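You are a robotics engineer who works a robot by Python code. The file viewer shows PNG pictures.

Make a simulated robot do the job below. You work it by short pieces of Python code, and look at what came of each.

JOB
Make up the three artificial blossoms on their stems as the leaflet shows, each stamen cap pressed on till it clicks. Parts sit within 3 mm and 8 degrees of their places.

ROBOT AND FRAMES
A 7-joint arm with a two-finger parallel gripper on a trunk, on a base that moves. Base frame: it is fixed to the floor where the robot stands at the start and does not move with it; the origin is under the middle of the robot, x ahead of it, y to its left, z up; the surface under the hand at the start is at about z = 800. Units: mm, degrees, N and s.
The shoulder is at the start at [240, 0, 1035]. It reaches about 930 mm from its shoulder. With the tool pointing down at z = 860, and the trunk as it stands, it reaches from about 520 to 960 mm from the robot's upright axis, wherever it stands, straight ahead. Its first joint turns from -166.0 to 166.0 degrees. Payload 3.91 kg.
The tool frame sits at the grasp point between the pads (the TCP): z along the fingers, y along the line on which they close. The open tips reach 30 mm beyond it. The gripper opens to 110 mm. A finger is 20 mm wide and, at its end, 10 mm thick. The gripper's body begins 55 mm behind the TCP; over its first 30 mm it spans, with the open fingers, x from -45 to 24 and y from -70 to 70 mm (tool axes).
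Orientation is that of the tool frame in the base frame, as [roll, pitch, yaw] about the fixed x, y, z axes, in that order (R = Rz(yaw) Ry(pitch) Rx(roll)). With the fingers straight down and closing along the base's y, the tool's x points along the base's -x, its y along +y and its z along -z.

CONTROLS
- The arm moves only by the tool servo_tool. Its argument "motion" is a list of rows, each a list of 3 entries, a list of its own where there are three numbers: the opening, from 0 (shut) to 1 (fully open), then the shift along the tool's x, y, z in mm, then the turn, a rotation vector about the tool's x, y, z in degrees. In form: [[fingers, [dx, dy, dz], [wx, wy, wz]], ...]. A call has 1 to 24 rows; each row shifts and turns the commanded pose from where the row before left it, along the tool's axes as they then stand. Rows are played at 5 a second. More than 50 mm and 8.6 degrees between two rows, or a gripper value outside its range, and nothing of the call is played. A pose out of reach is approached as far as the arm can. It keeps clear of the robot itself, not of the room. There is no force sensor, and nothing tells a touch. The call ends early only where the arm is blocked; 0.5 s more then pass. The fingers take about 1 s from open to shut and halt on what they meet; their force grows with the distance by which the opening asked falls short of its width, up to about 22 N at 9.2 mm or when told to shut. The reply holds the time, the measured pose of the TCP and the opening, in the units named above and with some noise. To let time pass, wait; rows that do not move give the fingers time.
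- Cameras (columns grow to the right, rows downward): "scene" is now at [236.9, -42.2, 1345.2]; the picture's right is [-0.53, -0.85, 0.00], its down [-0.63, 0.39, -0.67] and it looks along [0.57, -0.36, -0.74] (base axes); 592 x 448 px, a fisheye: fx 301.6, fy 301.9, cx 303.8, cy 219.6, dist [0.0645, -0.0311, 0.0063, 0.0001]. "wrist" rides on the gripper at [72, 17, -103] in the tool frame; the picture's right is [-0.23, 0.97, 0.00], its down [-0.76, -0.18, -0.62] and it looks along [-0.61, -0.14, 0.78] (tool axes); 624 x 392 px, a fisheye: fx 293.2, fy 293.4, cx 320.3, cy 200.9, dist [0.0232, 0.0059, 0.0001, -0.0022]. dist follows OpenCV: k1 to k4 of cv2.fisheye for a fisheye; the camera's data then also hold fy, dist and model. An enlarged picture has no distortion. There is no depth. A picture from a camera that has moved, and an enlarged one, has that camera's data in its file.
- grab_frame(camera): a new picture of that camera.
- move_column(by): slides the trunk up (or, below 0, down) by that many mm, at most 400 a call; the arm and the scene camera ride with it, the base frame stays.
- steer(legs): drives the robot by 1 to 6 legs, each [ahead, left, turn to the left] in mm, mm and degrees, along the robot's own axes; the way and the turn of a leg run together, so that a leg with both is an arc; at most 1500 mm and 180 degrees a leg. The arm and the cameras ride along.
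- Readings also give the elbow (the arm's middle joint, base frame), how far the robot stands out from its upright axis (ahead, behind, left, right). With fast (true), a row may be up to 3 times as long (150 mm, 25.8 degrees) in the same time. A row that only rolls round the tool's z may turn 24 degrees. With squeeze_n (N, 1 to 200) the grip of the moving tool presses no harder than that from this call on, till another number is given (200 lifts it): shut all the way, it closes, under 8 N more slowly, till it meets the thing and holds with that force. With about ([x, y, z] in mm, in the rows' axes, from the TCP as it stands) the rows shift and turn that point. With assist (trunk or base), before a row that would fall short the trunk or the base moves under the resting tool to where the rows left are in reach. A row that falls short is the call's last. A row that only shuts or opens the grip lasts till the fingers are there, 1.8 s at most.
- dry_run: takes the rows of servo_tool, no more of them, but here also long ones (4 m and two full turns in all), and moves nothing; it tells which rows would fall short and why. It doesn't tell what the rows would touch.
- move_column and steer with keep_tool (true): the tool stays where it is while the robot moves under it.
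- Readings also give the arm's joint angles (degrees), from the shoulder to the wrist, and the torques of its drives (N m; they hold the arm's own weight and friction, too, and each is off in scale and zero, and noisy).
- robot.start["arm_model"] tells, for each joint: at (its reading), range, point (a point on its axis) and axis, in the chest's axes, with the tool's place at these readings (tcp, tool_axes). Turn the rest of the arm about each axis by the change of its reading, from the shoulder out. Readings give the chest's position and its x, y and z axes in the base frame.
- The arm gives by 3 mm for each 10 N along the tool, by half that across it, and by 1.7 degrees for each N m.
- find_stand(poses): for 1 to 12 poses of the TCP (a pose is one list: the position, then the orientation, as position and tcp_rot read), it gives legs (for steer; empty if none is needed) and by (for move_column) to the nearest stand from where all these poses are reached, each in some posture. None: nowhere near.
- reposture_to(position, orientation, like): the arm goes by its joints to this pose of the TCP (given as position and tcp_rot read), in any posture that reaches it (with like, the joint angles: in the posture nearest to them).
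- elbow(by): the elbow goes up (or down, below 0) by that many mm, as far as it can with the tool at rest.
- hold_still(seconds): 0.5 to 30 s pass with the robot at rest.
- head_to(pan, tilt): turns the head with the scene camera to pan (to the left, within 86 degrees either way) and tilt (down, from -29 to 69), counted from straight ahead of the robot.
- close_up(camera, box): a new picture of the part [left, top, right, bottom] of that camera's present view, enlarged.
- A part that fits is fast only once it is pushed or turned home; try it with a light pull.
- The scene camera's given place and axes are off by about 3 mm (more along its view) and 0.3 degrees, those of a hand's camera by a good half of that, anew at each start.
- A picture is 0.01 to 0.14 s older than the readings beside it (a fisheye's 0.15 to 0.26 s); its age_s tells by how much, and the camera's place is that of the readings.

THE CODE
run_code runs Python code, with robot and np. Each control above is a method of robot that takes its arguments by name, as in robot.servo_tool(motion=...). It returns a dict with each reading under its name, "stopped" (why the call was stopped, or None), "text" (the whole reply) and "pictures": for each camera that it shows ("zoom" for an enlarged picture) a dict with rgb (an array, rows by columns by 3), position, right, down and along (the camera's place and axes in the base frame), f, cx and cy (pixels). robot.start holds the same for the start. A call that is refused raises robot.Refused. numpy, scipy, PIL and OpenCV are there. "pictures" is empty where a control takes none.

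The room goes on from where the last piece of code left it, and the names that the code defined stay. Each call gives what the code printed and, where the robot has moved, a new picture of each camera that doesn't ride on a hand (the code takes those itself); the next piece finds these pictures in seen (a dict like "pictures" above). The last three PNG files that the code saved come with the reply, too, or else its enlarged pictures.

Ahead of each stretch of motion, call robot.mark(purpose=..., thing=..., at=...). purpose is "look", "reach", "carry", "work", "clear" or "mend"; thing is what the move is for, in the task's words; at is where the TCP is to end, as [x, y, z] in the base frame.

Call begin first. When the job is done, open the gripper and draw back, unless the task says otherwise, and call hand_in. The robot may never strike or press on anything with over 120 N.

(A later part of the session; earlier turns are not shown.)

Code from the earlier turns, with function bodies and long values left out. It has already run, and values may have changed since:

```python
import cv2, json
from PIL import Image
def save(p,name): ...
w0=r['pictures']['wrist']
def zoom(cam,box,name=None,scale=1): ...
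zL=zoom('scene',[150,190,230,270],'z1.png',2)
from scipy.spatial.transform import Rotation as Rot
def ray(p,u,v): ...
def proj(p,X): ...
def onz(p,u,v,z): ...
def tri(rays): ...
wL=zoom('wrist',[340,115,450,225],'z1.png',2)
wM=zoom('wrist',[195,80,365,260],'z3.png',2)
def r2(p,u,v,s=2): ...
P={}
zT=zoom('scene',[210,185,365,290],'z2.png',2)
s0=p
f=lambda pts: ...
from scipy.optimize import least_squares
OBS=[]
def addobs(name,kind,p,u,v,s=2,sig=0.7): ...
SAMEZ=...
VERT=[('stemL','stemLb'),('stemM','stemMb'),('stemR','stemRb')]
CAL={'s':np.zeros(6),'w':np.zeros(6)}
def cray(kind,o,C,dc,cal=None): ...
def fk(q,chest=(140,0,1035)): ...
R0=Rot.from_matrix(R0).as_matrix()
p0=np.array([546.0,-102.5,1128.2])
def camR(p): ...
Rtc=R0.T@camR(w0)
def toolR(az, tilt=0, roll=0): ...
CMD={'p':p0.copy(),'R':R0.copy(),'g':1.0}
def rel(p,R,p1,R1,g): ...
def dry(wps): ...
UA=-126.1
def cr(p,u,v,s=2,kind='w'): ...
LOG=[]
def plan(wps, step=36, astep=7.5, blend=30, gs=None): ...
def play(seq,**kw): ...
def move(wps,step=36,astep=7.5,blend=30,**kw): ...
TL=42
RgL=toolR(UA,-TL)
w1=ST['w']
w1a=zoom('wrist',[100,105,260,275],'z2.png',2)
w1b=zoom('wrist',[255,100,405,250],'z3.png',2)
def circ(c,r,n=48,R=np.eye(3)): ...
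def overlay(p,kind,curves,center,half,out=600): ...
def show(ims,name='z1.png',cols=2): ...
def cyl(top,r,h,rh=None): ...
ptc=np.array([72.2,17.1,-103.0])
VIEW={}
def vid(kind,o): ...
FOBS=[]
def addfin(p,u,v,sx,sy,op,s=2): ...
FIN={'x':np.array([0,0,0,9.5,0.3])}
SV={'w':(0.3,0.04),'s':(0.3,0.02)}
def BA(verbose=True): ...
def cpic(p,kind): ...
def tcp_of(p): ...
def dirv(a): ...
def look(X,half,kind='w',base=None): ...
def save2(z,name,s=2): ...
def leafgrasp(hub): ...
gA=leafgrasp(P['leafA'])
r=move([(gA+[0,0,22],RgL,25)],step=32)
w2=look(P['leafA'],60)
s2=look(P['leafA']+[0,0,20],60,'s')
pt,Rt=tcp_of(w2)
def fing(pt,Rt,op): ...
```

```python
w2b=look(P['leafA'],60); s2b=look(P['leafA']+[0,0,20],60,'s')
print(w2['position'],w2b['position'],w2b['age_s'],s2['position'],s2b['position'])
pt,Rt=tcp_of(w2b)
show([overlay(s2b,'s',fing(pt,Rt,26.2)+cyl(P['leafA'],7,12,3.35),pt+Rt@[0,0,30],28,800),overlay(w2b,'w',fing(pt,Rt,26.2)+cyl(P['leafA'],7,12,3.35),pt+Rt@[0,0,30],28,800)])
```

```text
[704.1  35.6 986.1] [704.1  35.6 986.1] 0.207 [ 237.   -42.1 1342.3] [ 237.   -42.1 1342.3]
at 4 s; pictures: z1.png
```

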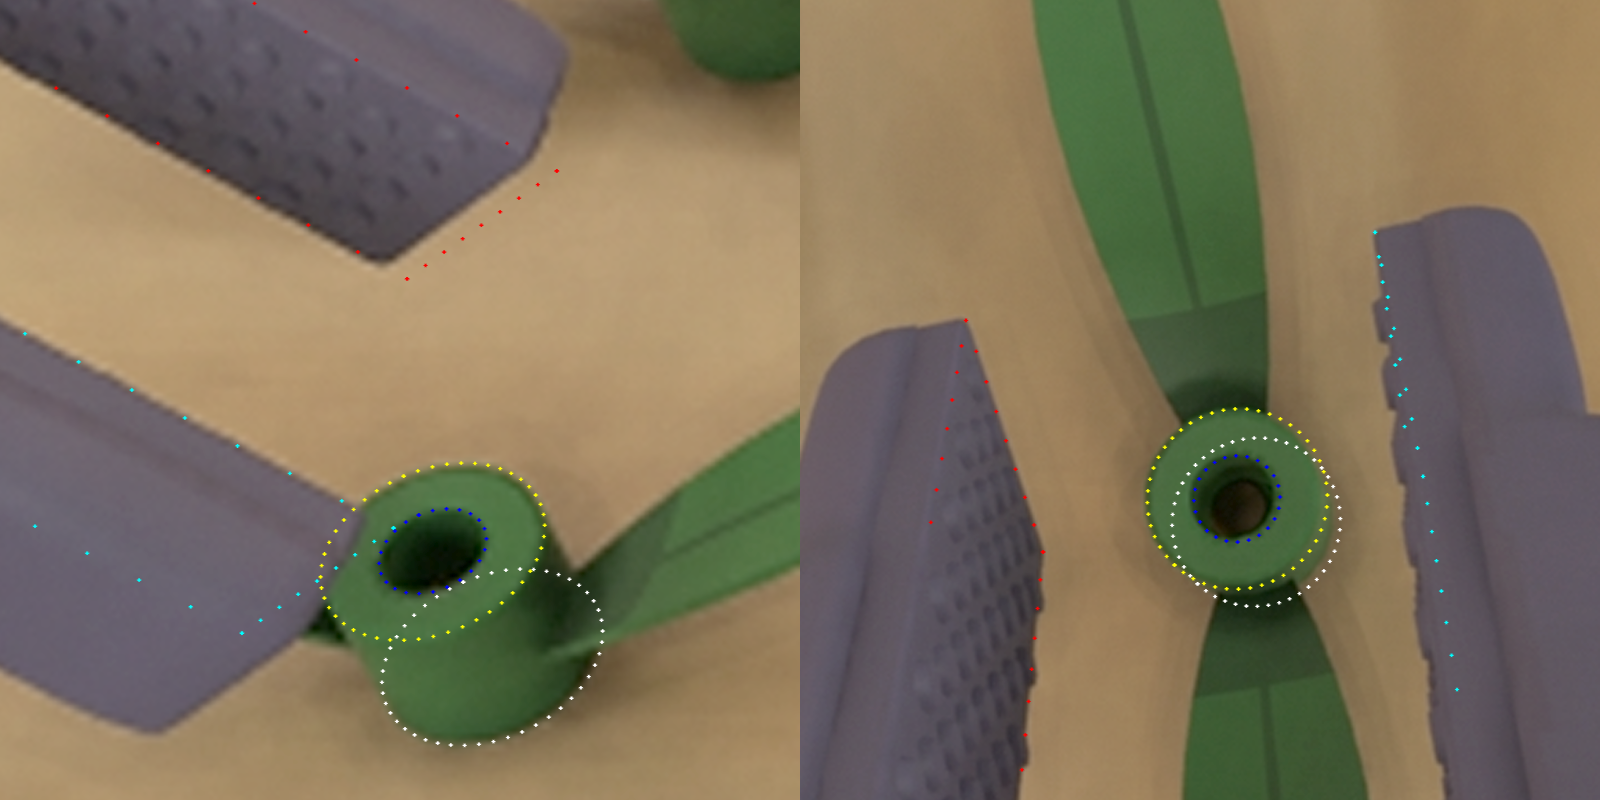

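```python
FS=[]  # scene observations of finger corners: (wrist o, wrist C, scene o, scene C, dir, sx, sy, op)
def addfs(wp,sp,u,v,sx,sy,op,s=2):
    o,d=r2(sp,u,v,s); FS.append((wp['position'],camR(wp),o,camR(sp),camR(sp).T@d,sx,sy,op))
addfs(w2,s2,638,535,-1,-1,26.2); addfs(w2,s2,709,483,1,-1,26.2)
SV={'w':(0.35,0.07),'s':(0.3,0.02)}
def rv2(v): return Rot.from_rotvec(np.radians(v))
def BA(verbose=True):
    cnt={}
    for o in OBS: cnt[o[0]]=cnt.get(o[0],0)+1
    names=sorted(n for n in cnt if cnt[n]>=2)
    ob=[o for o in OBS if cnt[o[0]]>=2]
    X0=np.array([P[n] if n in P else tri([cray(*o[1:5]) for o in ob if o[0]==n])[0] for n in names])
    ix={n:i for i,n in enumerate(names)}
    vs=list(dict.fromkeys(vid(o[1],o[2]) for o in ob)); vi=np.array([vs.index(vid(o[1],o[2])) for o in ob]); nv=len(vs)
    vsig=np.array([[SV[v[0]][0]]*3+[SV[v[0]][1]]*3 for v in vs])
    oi=np.array([ix[o[0]] for o in ob]); isw=np.array([o[1]=='w' for o in ob])
    oo=np.array([o[2] for o in ob]); CC=np.array([o[3] for o in ob]); dd=np.array([o[4] for o in ob]); sg=np.array([o[5] for o in ob])
    e1=np.cross(dd,[0,1,0.01]); e1/=np.linalg.norm(e1,axis=1)[:,None]; e2=np.cross(dd,e1)
    dist=np.linalg.norm(X0[oi]-oo,axis=1); sgm=np.hypot(sg*dist,0.07)
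    fd=np.array([f[0] for f in FOBS]); fs=np.array([f[1:] for f in FOBS])
    fs2=np.array([f[5:] for f in FS]); wo,wC,so,sC,sd_=[np.array([f[i] for f in FS]) for i in range(5)]
    wi=[vs.index(vid('w',o)) for o in wo]; si=[vs.index(vid('s',o)) for o in so]
    k0=17+6*nv
    GZ=[([ix[n] for n in g if n in ix],0.5 if 'tip' in g[0] or 'top' in g[0] else 0.1) for g in SAMEZ]
    def res(x,raw=False):
        X=x[k0:].reshape(-1,3); V=x[17:k0].reshape(-1,6)
        Rs=rv2(x[3:6]).as_matrix(); Rw=rv2(x[9:12]).as_matrix()
        t=np.where(isw[:,None],x[6:9],x[0:3])
        w_=X[oi]-oo-V[vi,:3]; w_=w_-np.cross(np.radians(V[vi,3:]),w_)
        q=np.einsum('nji,nj->ni',CC,w_)-t
        q=np.where(isw[:,None],q@Rw,q@Rs)
        q=q/np.linalg.norm(q,axis=1)[:,None]*dist[:,None]
        a=(q*e1).sum(1); b=(q*e2).sum(1)
        Ff=lambda f: (np.stack([f[:,0]*x[15],f[:,1]*(f[:,2]/2+x[16]),30+0*f[:,0]],1)+x[12:15]-ptc)@Rtc
        rf=np.cross((Ff(fs)-x[6:9])@Rw,fd)
        W=np.einsum('nij,nj->ni',wC,Ff(fs2)); W=W+np.cross(np.radians(V[wi,3:]),W)+wo+V[wi,:3]
        W=W-so-V[si,:3]; W=W-np.cross(np.radians(V[si,3:]),W)
        rs=np.cross((np.einsum('nji,nj->ni',sC,W)-x[0:3])@Rs,sd_)
        if raw: return np.hypot(a,b),np.r_[np.linalg.norm(rf,axis=1),np.linalg.norm(rs,axis=1)]
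        R=[a/sgm,b/sgm,x[0:3]/[3,3,5],x[3:6]/0.3,x[6:9]/[1.8,1.8,3],x[9:12]/0.2,(V/vsig).ravel(),rf.ravel()/0.15,rs.ravel()/0.25,x[12:15]/[1,0.7,2],[(x[15]-9.7)/0.5,(x[16]-0.5)/0.7]]
        for g,sz in GZ:
            if len(g)>1: z=X[g,2]; R.append((z-z.mean())/sz)
        for a_,b_ in VERT: R.append((X[ix[a_],:2]-X[ix[b_],:2])/0.15)
        return np.concatenate(R)
    s=least_squares(res,np.r_[CAL['s'],CAL['w'],FIN['x'],np.concatenate([VIEW.get(v,np.zeros(6)) for v in vs]),X0.ravel()],loss='soft_l1',f_scale=2,max_nfev=15)
    CAL['s']=s.x[:6]; CAL['w']=s.x[6:12]; FIN['x']=s.x[12:17]
    cov=np.linalg.inv(s.jac.T@s.jac); sd=np.sqrt(np.diag(cov)); rr,rf=res(s.x,True)
    print('cal',CAL,'sd',sd[:15],'cost',round(s.cost,1),len(ob)); print('fin',FIN['x'],rf)
    for i,v in enumerate(vs):
        VIEW[v]=s.x[17+6*i:23+6*i]
        if verbose is True or i>=nv-3: print([float(a) for a in v[1:]],VIEW[v])
    for n in names:
        P[n]=s.x[k0:].reshape(-1,3)[ix[n]]
        if verbose is True or (verbose and any(v in n for v in verbose)): print(n,P[n],sd[k0:].reshape(-1,3)[ix[n]],np.round(rr[oi==ix[n]],2))
BA(['leafA','leafB','stem']); print(VIEW)
pt,Rt=tcp_of(w2); print(pt-CMD['p'])
```

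```text
cal {'s': array([ 0.91, -3.98, -2.53,  0.14, -0.48, -0.2 ]), 'w': array([-0.78,  1.27, -0.62, -0.03,  0.08,  0.1 ])} sd [1.06 1.17 1.62 0.1  0.1  0.09 0.62 0.82 1.23 0.09 0.09 0.07 0.66 0.61 1.21] cost 35.2 118
fin [-0.87 -0.28 -3.03  9.59  0.87] [0.04 0.12 0.06 0.06 0.05 0.21 0.07 0.19 0.13 0.14 0.34 0.3 ]
[705.2, 36.6, 1111.6] [-0.07 -0.05 -0.6   0.04 -0.02 -0.24]
[704.1, 35.6, 986.1] [ 0.14  0.23  0.39  0.01 -0.02  0.01]
[237.0, -42.1, 1342.3] [-0.05 -0.03 -0.08 -0.    0.01 -0.  ]
leafA [701.29   1.58 821.26] [0.68 0.84 1.12] [0.2  0.22 0.16 0.22 0.1 ]
leafA_tipL [732.36  44.08 844.56] [0.73 0.88 1.16] [0.06 0.14]
leafA_tipR [670.77 -40.84 844.54] [0.66 0.8  1.09] [0.07 0.26 0.16 0.09 0.14]
leafB [745.65 -30.81 821.27] [0.74 0.85 1.13] [0.24 0.17 0.16 0.03]
leafB_tipL [777.28  11.57 844.19] [0.81 0.88 1.19] [0.32 0.16 0.09]
leafB_tipR [715.55 -73.46 844.52] [0.74 0.81 1.13] [0.13 0.21 0.09 0.09]
stemL [ 629.1  -123.75  959.11] [0.72 0.74 1.18] [0.19 0.23]
stemLb [ 629.13 -123.75  859.23] [0.72 0.75 1.09] [0.34 0.17 0.23]
stemM [ 568.65 -206.28  999.92] [0.78 0.82 1.3 ] [0.12 0.09]
stemMb [ 568.66 -206.28  859.23] [0.79 0.83 1.09] [0.16 0.23]
stemR [ 509.   -289.11  959.12] [0.8  0.95 1.18] [0.1  0.08]
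stemRb [ 508.99 -289.11  859.23] [0.81 0.96 1.09] [0.29 0.62]
{('s', np.float64(236.9), np.float64(-42.2), np.float64(1345.2)): array([ 0.06,  0.02,  0.11,  0.  , -0.01,  0.  ]), ('w', np.float64(473.9), np.float64(-84.4), np.float64(1229.7)): array([-0.09, -0.15,  0.07, -0.06,  0.05,  0.08]), ('w', np.float64(705.2), np.float64(36.6), np.float64(1111.6)): array([-0.07, -0.05, -0.6 ,  0.04, -0.02, -0.24]), ('w', np.float64(704.1), np.float64(35.6), np.float64(986.1)): array([ 0.14,  0.23,  0.39,  0.01, -0.02,  0.01]), ('s', np.float64(237.0), np.float64(-42.1), np.float64(1342.3)): array([-0.05, -0.03, -0.08, -0.  ,  0.01, -0.  ])}
[1.32 1.61 0.11]
at 4 s; pictures: none, as the robot has not moved
```

```python
def leafgrasp(hub): return hub+[0,0,-2.6]+4.5*dirv(UA)-RgL@[0,0,30]
gA=leafgrasp(P['leafA'])
r=move([(CMD['p']+gA-pt,RgL,None)],step=12)
w3=look(P['leafA'],30); s3=look(P['leafA']+[0,0,10],40,'s')
pt,Rt=tcp_of(w3); print(pt-gA)
show([overlay(s3,'s',fing(pt,Rt,r['opening'])+cyl(P['leafA'],7,12,3.35),P['leafA'],28,800),overlay(w3,'w',fing(pt,Rt,r['opening'])+cyl(P['leafA'],7,12,3.35),P['leafA'],28,800)])
```

```text
t 5.5 rows 4 cmd [709.15  12.56 840.85] cam-cmd [2.33 2.78 2.48] [-0.07  0.11 -0.04] read-cmd [-0.55  1.04 -0.05] open 26.2 
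   q [-57.0, 86.1, 91.7, 88.3, 51.8, 91.9, 94.5] tq [0.32, 17.23, -8.94, 1.01, -0.62, 0.02, -0.13]
[1.01 1.18 2.37]
at 6 s; pictures: scene, z1.png
```

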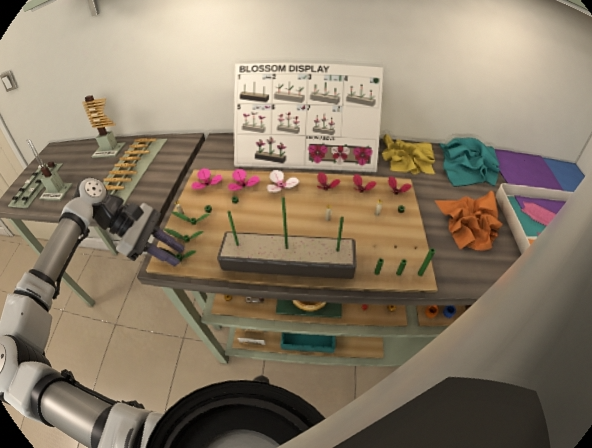

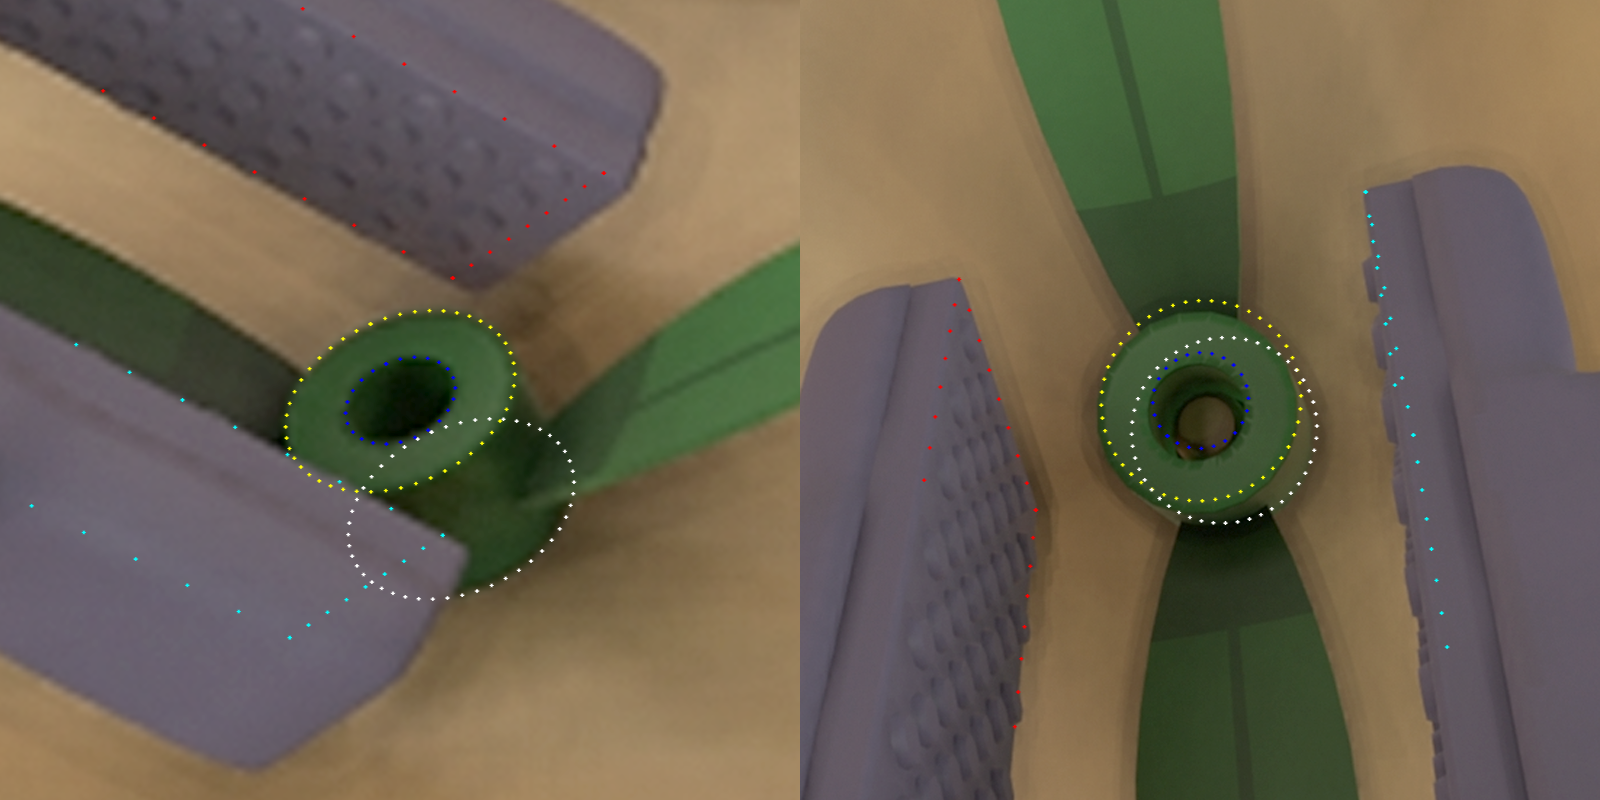

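```python
def ov2px(p,kind,center,half,out,x,y):
    q=cpic(p,kind); c=proj(q,center); h=half*q['f']/np.linalg.norm(np.array(center)-q['position']); s=out/(2*h)
    return (x-out/2)/s+c[0],(y-out/2)/s+c[1]
ww=lambda x,y: ov2px(w3,'w',P['leafA'],28,800,x-800,y); ss=lambda x,y: ov2px(s3,'s',P['leafA'],28,800,x,y)
a=ww(1196,412); b=ss(401,400); c=ss(476,291); d=ss(628,188); e=ss(469,548)
addobs('leafA','w',w3,*a,s=1); addobs('leafA','s',s3,*b,s=1)
addfs(w3,s3,*c,-1,-1,26.2,s=1); addfs(w3,s3,*d,1,-1,26.2,s=1); addfs(w3,s3,*e,1,1,26.2,s=1)
w3b=zoom('wrist',[225,20,425,220]); save2(w3b,'z1.png')
SV={'w':(0.9,0.15),'s':(0.3,0.02)}
BA(['leafA','leafB','stem'])
for L,w in zip(LOG,[w1,w2,w3]):
    pt,Rt=tcp_of(w); pt=pt-Rt@FIN['x'][:3]
    Rw=camR(w)@Rtc.T; pw=w['position']-Rw@ptc
    print('true-cmd',pt-L[0],np.degrees(Rot.from_matrix(Rt@L[1].T).as_rotvec()),'cam-cmd',pw-L[0],np.degrees(Rot.from_matrix(Rw@L[1].T).as_rotvec()),'read-cmd',L[4]-L[0],np.degrees((Rot.from_euler('xyz',L[5],degrees=True)*Rot.from_matrix(L[1]).inv()).as_rotvec()))
print(s3['position'])
```

```text
cal {'s': array([ 0.14, -2.93, -0.39,  0.13, -0.42, -0.16]), 'w': array([-0.33, -0.13,  0.75, -0.01,  0.02,  0.1 ])} sd [1.29 1.34 1.89 0.11 0.11 0.1  0.65 0.93 1.25 0.12 0.11 0.07 0.79 0.62 1.27] cost 27.6 120
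fin [-0.66  0.07 -1.04  9.59  0.88] [0.04 0.12 0.08 0.05 0.05 0.22 0.05 0.17 0.13 0.15 0.29 0.29 0.05 0.09 0.17]
[237.0, -42.1, 1342.3] [-0.04 -0.06 -0.08 -0.    0.01 -0.  ]
[705.1, 35.9, 966.5] [-0.49 -0.26 -0.37 -0.    0.04 -0.  ]
[236.9, -42.2, 1342.3] [-0.    0.06  0.    0.   -0.    0.  ]
leafA [700.36   1.01 820.84] [0.89 0.96 1.31] [0.2  0.23 0.06 0.13 0.14 0.03 0.11]
leafA_tipL [731.25  43.2  844.2 ] [0.95 1.01 1.35] [0.02 0.05]
leafA_tipR [669.85 -41.21 844.2 ] [0.88 0.92 1.29] [0.07 0.24 0.09 0.03 0.13]
leafB [744.63 -31.29 820.83] [0.96 0.98 1.31] [0.19 0.17 0.1  0.02]
leafB_tipL [775.87  10.81 843.89] [1.04 1.01 1.37] [0.3  0.15 0.05]
leafB_tipR [714.41 -73.73 844.16] [0.96 0.94 1.33] [0.14 0.21 0.08 0.09]
stemL [ 628.34 -123.7   958.25] [0.93 0.9  1.33] [0.2  0.23]
stemLb [ 628.37 -123.69  858.65] [0.92 0.9  1.3 ] [0.28 0.16 0.21]
stemM [ 568.11 -205.87  998.86] [0.98 1.   1.43] [0.12 0.09]
stemMb [ 568.12 -205.87  858.66] [0.99 1.01 1.3 ] [0.13 0.19]
stemR [ 508.57 -288.34  958.26] [1.05 1.18 1.33] [0.1  0.08]
stemRb [ 508.56 -288.35  858.65] [1.05 1.18 1.3 ] [0.28 0.71]
true-cmd [-0.35  0.09  0.72] [ 0.02  0.01 -0.25] cam-cmd [-0.29 -0.17  1.92] [-0.03  0.06  0.06] read-cmd [-0.81 -0.19  1.67] [-0.03  0.3  -0.1 ]
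true-cmd [-0.28  0.11 -0.65] [ 0.02  0.17 -0.  ] cam-cmd [-0.67 -0.65 -1.95] [-0.01  0.2  -0.  ] read-cmd [-1.36  0.78 -1.78] [-0.07  0.24 -0.03]
true-cmd [-0.04  0.51  0.45] [-0.07  0.14 -0.04] cam-cmd [0.53 0.78 0.82] [-0.07  0.11 -0.04] read-cmd [-0.55  1.04 -0.05] [0.09 0.12 0.07]
[ 236.9  -42.2 1342.3]
at 6 s; pictures: z1.png
```

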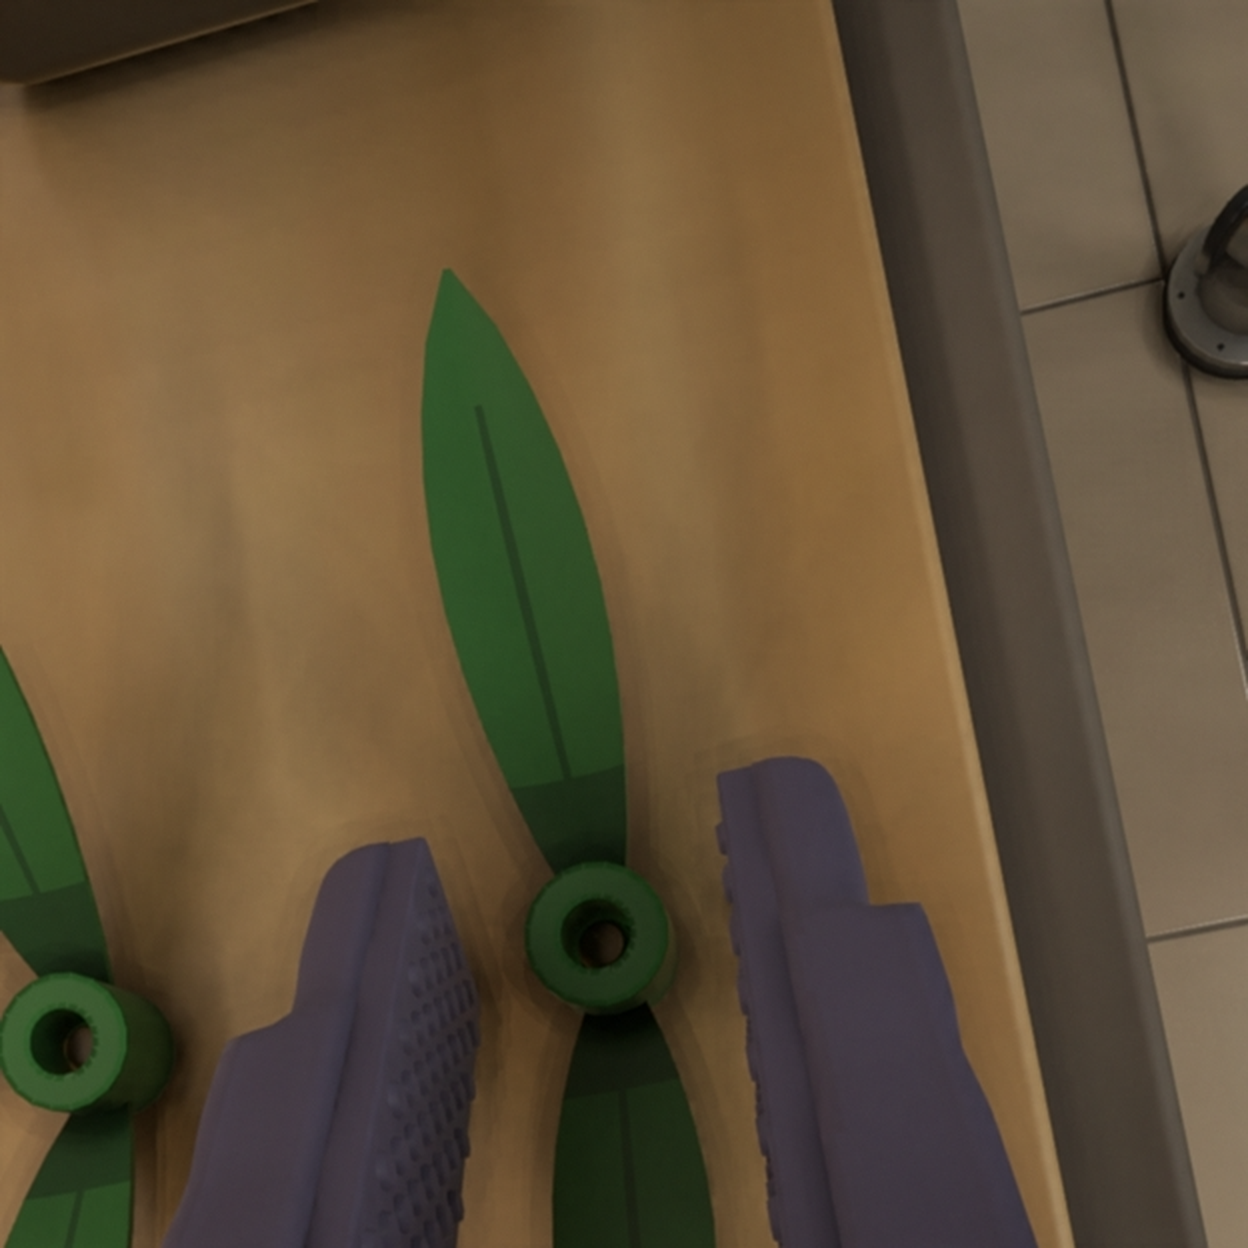

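```python
def fused(o,C,pc,Rc,wr=0.2):
    Rw=C@Rtc.T; pw=o-Rw@ptc
    Rf=Rot.from_rotvec(Rot.from_matrix(Rw@Rc.T).as_rotvec()*0.35).as_matrix()@Rc; pf=pc+(pw-pc)*wr
    return pf+Rf@ptc, Rf@Rw.T
def fixpic(p,pc=None,Rc=None):
    pc=CMD['p'] if pc is None else pc; Rc=CMD['R'] if Rc is None else Rc
    # the rigid correction is found from the plain picture's axes, which an enlargement may not share
    o,dR=FIXC['cur']
    q=dict(p); q['position']=o; q['right'],q['down'],q['along']=(dR@camR(p)).T; return q
print([np.abs(camR(a)-camR(b)).max() for a,b in[(w0,wL),(w1,w1a),(w3,w3b),(s0,zL)]])
FIXC={}
old={}
for w,(pc,Rc) in zip([w0,w1,w2,w3],[(p0,R0)]+[(L[0],L[1]) for L in LOG]):
    old[vid('w',w['position'])]=fused(w['position'],camR(w),pc,Rc)
for i,o in enumerate(OBS):
    if o[1]=='w':
        no,dR=old[vid('w',o[2])]; OBS[i]=(o[0],o[1],no,dR@o[3],o[4],o[5])
for i,f_ in enumerate(FS):
    no,dR=old[vid('w',f_[0])]; FS[i]=(no,dR@f_[1])+f_[2:]
for nm in['w0','wL','wR','wM','w1','w1a','w1b','w1c','w1d','w2','w2b','w3','w3b']:
    FIXC['cur']=old[vid('w',globals()[nm]['position'])]; globals()[nm]=fixpic(globals()[nm])
def grab(cam):
    p=robot.grab_frame(camera=cam)['pictures'][cam]
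    if cam=='wrist':
        FIXC['cur']=fused(p['position'],camR(p),CMD['p'],CMD['R']); p=fixpic(p)
    return p
def zoom(cam,box,name=None,scale=2):
    z=robot.close_up(camera=cam, box=box)['pictures']['zoom']
    if cam=='wrist':
        FIXC['cur']=fused(z['position'],camR(z),CMD['p'],CMD['R']); z=fixpic(z)
    if name: save2(z,name,scale)
    return z
def look(X,half,kind='w'):
    cam='wrist' if kind=='w' else 'scene'; b=grab(cam)
    c=proj(cpic(b,kind),X); h=half*b['f']/np.linalg.norm(np.array(X)-b['position']); H_,W_=b['rgb'].shape[:2]
    h=max(h,6); box=[max(0,c[0]-h),max(0,c[1]-h),min(W_-1,c[0]+h),min(H_-1,c[1]+h)]
    return zoom(cam,[int(round(v)) for v in box])
for n,u,v in[('leafB',62,1041),('leafA_tipR',447,268)]: addobs(n,'w',w3b,u,v)
VIEW.clear(); SV={'w':(0.45,0.12),'s':(0.2,0.02)}
BA(['leafA','leafB','stem']); print(list(VIEW.values()))
pt,Rt=tcp_of(w3); print('hub top in tool',Rt.T@(P['leafA']-pt), 'tip centre - hub top',pt+Rt@[0,0,30]-P['leafA'], pt-CMD['p'])
```

```text
[np.float64(0.0), np.float64(0.0), np.float64(0.0), np.float64(0.0)]
cal {'s': array([ 0.44, -3.09, -1.13,  0.11, -0.36, -0.16]), 'w': array([-0.26, -0.6 ,  1.04,  0.02, -0.01,  0.09])} sd [1.06 1.15 1.52 0.1  0.1  0.09 0.61 0.8  1.15 0.11 0.1  0.07 0.67 0.6  1.12] cost 26.7 122
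fin [-0.4   0.11 -0.47  9.58  0.88] [0.04 0.11 0.07 0.06 0.06 0.22 0.05 0.17 0.13 0.15 0.31 0.31 0.08 0.04 0.16]
[237.0, -42.1, 1342.3] [-0.02 -0.02 -0.03 -0.    0.01 -0.  ]
[704.5, 35.2, 965.9] [ 0.07  0.03 -0.03  0.03  0.02  0.05]
[236.9, -42.2, 1342.3] [-0.03  0.01 -0.02  0.    0.    0.  ]
leafA [700.19   0.4  820.5 ] [0.68 0.81 1.07] [0.24 0.25 0.04 0.13 0.21 0.05 0.13]
leafA_tipL [731.    42.56 844.03] [0.73 0.86 1.13] [0.02 0.05]
leafA_tipR [669.53 -41.79 844.07] [0.67 0.78 1.05] [0.04 0.27 0.02 0.06 0.12 0.12]
leafB [744.52 -31.96 820.5 ] [0.74 0.83 1.08] [0.15 0.17 0.08 0.05 0.05]
leafB_tipL [775.58  10.17 843.76] [0.8  0.87 1.15] [0.29 0.19 0.05]
leafB_tipR [714.16 -74.37 843.95] [0.75 0.79 1.09] [0.16 0.2  0.05 0.06]
stemL [ 628.07 -124.32  958.19] [0.75 0.74 1.13] [0.19 0.23]
stemLb [ 628.1  -124.32  858.35] [0.74 0.75 1.05] [0.22 0.14 0.2 ]
stemM [ 567.78 -206.58  998.84] [0.81 0.81 1.26] [0.11 0.09]
stemMb [ 567.79 -206.58  858.35] [0.82 0.82 1.06] [0.1  0.17]
stemR [ 508.08 -289.18  958.2 ] [0.85 0.94 1.14] [0.13 0.1 ]
stemRb [ 508.08 -289.19  858.35] [0.86 0.95 1.06] [0.31 0.82]
[array([ 0.05,  0.  ,  0.06,  0.  , -0.01,  0.  ]), array([ 0.07, -0.15, -0.16, -0.04,  0.04,  0.02]), array([-0.11,  0.07,  0.17,  0.  , -0.03, -0.3 ]), array([-0.05,  0.08, -0.03,  0.02,  0.  , -0.01]), array([-0.02, -0.02, -0.03, -0.  ,  0.01, -0.  ]), array([ 0.07,  0.03, -0.03,  0.03,  0.02,  0.05]), array([-0.03,  0.01, -0.02,  0.  ,  0.  ,  0.  ])]
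hub top in tool [-1.87 -0.07 25.98] tip centre - hub top [-2.46 -3.26 -1.73] [0.42 0.81 0.2 ]
at 6 s; pictures: none, as the robot has not moved
```

```python
def grip(mm,**kw): return play([(CMD['p'].copy(),CMD['R'].copy(),mm/110)],**kw)
r=grip(0,squeeze_n=12)
w4=look(P['leafA'],30)
hubT=Rt.T@(P['leafA']-pt)          # hub top in the (true) tool frame
upT=Rt.T@np.array([0,0,1.])
RpL=toolR(UA+60,-TL)
def cmd_for(X,ptool,R): return np.array(X)-R@(np.array(ptool)+FIN['x'][:3])
tgt=cmd_for(P['stemL']+[0,0,12+9],hubT,RpL)
robot.mark(purpose='carry',thing='leaf pair to the left stem',at=(tgt-[0,0,108]).tolist())
c0=CMD['p'].copy()
mid=c0+(tgt-c0)*0.45; mid[2]=tgt[2]+6
r=move([(c0+[0,0,45],RgL,None),(mid,toolR(UA+35,-TL),None),(tgt,RpL,None)],step=32,blend=28)
w5=look(P['stemL']+[0,0,15],30); s5=look(P['stemL']+[0,0,10],40,'s')
pt,Rt=tcp_of(w5); H=pt+Rt@hubT
show([overlay(s5,'s',cyl(H,7,12,3.35)+[circ(P['stemL'],1.5,16)],H-[0,0,10],28,800),overlay(w5,'w',cyl(H,7,12,3.35)+[circ(P['stemL'],1.5,16)],H,20,800)])
save(grab('wrist'),'z2.png')
```

```text
t 7.0 rows 1 cmd [709.15  12.56 840.85] cam-cmd [0.72 1.35 1.2 ] [-0.07  0.1  -0.03] read-cmd [-0.55  1.04  0.25] open 13.2 
   q [-57.0, 86.1, 91.7, 88.3, 51.8, 91.9, 94.5] tq [0.64, 17.65, -8.92, 0.68, -0.67, 0.05, -0.16]
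t 9.8 rows 12 cmd [ 621.87 -110.24  999.67] cam-cmd [-1.53  0.64 -0.1 ] [ 0.03 -0.13 -0.13] read-cmd [-0.87  1.24 -0.27] open 13.2 
   q [-75.6, 113.2, 77.2, 133.9, 57.6, 41.1, 10.6] tq [0.42, 9.72, -7.52, -3.76, -0.15, -0.73, -0.08]
at 10 s; pictures: scene, z1.png, z2.png
```

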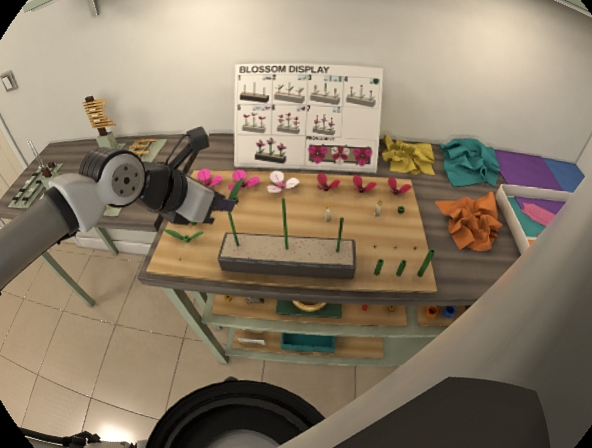

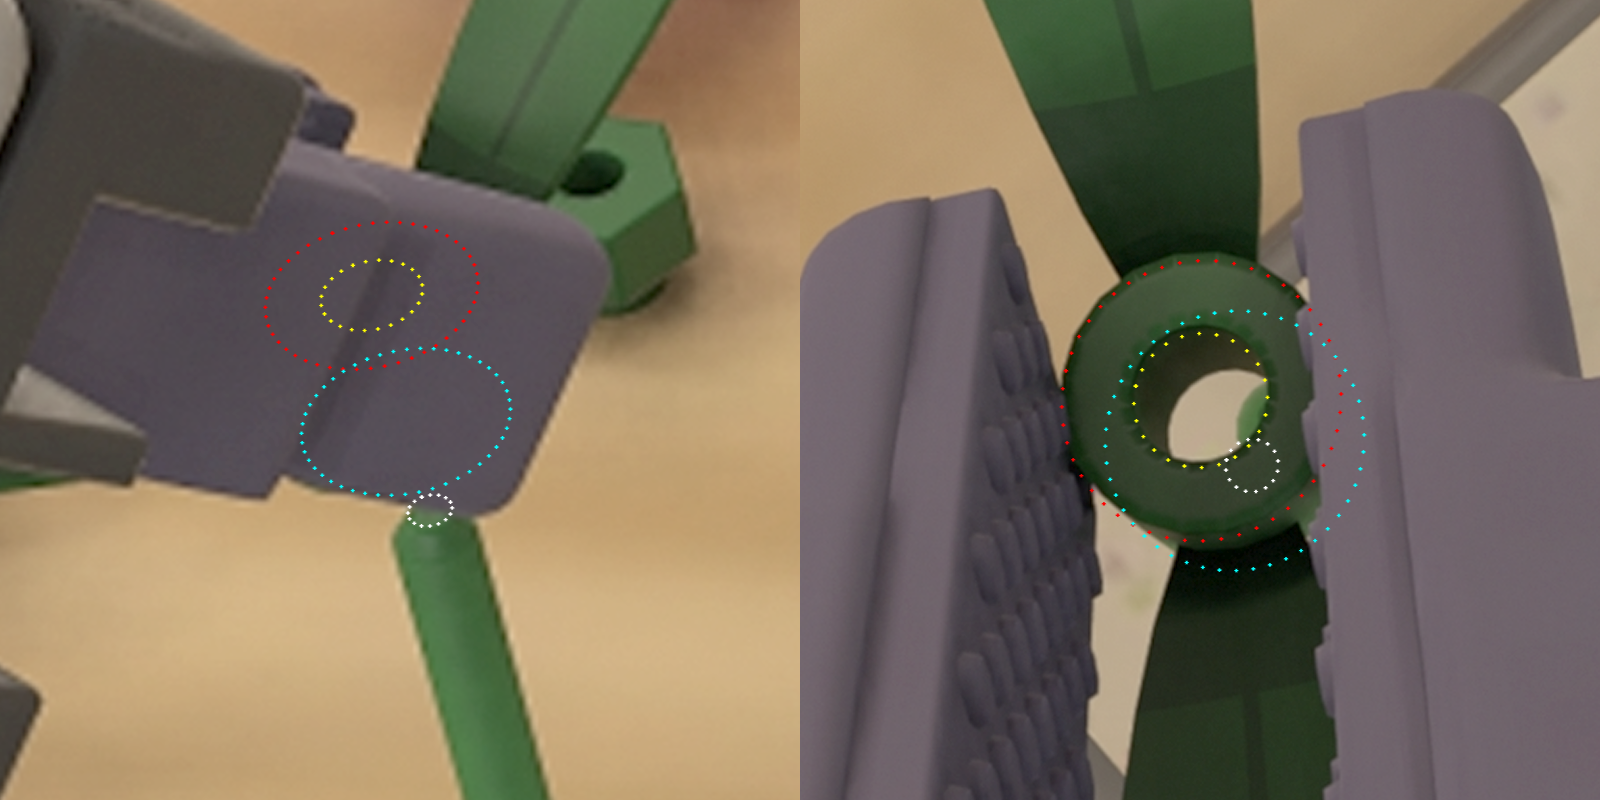

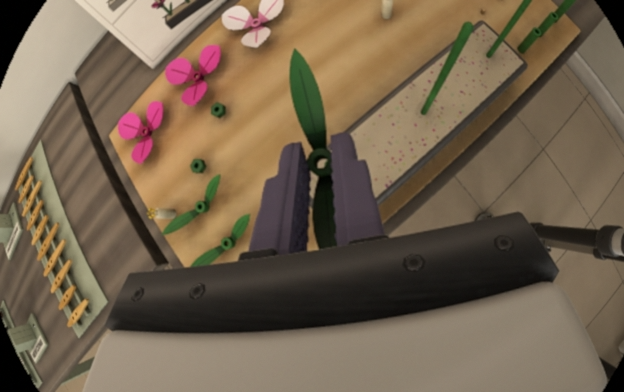

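```python
from scipy import ndimage as ndi
def ortho(p,kind,X,half,res=0.1,R=np.eye(3),hy=None):
    q=cpic(p,kind); n=int(round(half/res)); m=int(round((hy or half)/res))
    gx,gy=np.meshgrid(np.arange(-n,n+1)*res,-np.arange(-m,m+1)*res)
    W=np.array(X)+np.stack([gx.ravel(),gy.ravel(),0*gx.ravel()],1)@R.T
    uv=proj(q,W).reshape(2*m+1,2*n+1,2).astype(np.float32)
    return cv2.remap(p['rgb'],uv[...,0],uv[...,1],cv2.INTER_CUBIC),uv
RB=Rot.from_euler('z',UA,degrees=True).as_matrix()
def findring(p,kind,X,radii=((3.35,1),),search=3.5,R=np.eye(3),res=0.1,absval=False):
    rm=max(r_ for r_,_ in radii)
    im,uv=ortho(p,kind,X,search+rm+1.2,res,R); g=ndi.gaussian_filter(np.log(im.astype(float).sum(2)+30),1.5)
    gy,gx=np.gradient(g); n=g.shape[0]//2; k=int(search/res)
    yy,xx=np.mgrid[n-k:n+k+1,n-k:n+k+1]; S=np.zeros(xx.shape)
    for r_,sgn in radii:
        for a in np.linspace(0,2*np.pi,60,endpoint=False):
            c,s_=np.cos(a),np.sin(a); co=[yy+s_*r_/res,xx+c*r_/res]
            v=ndi.map_coordinates(gx,co,order=1)*c+ndi.map_coordinates(gy,co,order=1)*s_
            v=np.abs(v) if sgn==0 else v*sgn
            S+=np.tanh(v/0.04)
    S/=60*len(radii); j,i=np.unravel_index(S.argmax(),S.shape)
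    off=np.array([(i-k)*res,-(j-k)*res,0])
    return np.array(X)+R@off,float(S.max())
def magenta(im): im=im.astype(float); return (im[...,0]+im[...,2]*0.6)/(1.6*im[...,1]+5)
w5t=zoom('wrist',[375,5,545,175],'z2.png'); w5l=zoom('wrist',[120,55,290,270],'z3.png')
so,_=ortho(wM,'w',P['stemMb'],135,0.2,RB,35); so2,_=ortho(zT,'s',P['stemMb'],135,0.2,RB,35); so3,_=ortho(w5t,'w',P['stemMb'],135,0.2,RB,35)
show([so,so2,so3],cols=1)
for n in['cal1','cal2','out1','out2','leafB','leafC']:
    X,sc=findring(w5l,'w',P[n],search=5); print(n,X-P[n],sc)
```

```text
cal1 [-1.4 -1.9  0. ] 0.9926024427579476
cal2 [-1. -2.  0.] 0.9905402807228533
out1 [-1.3 -1.1  0. ] 0.7692188065665283
out2 [-0.6 -1.7  0. ] 0.7918222270795738
leafB [-1.8 -2.5  0. ] 0.974699021247544
leafC [-1.9 -2.1  0. ] 0.9689498028086114
at 10 s; pictures: z2.png, z3.png, z1.png
```

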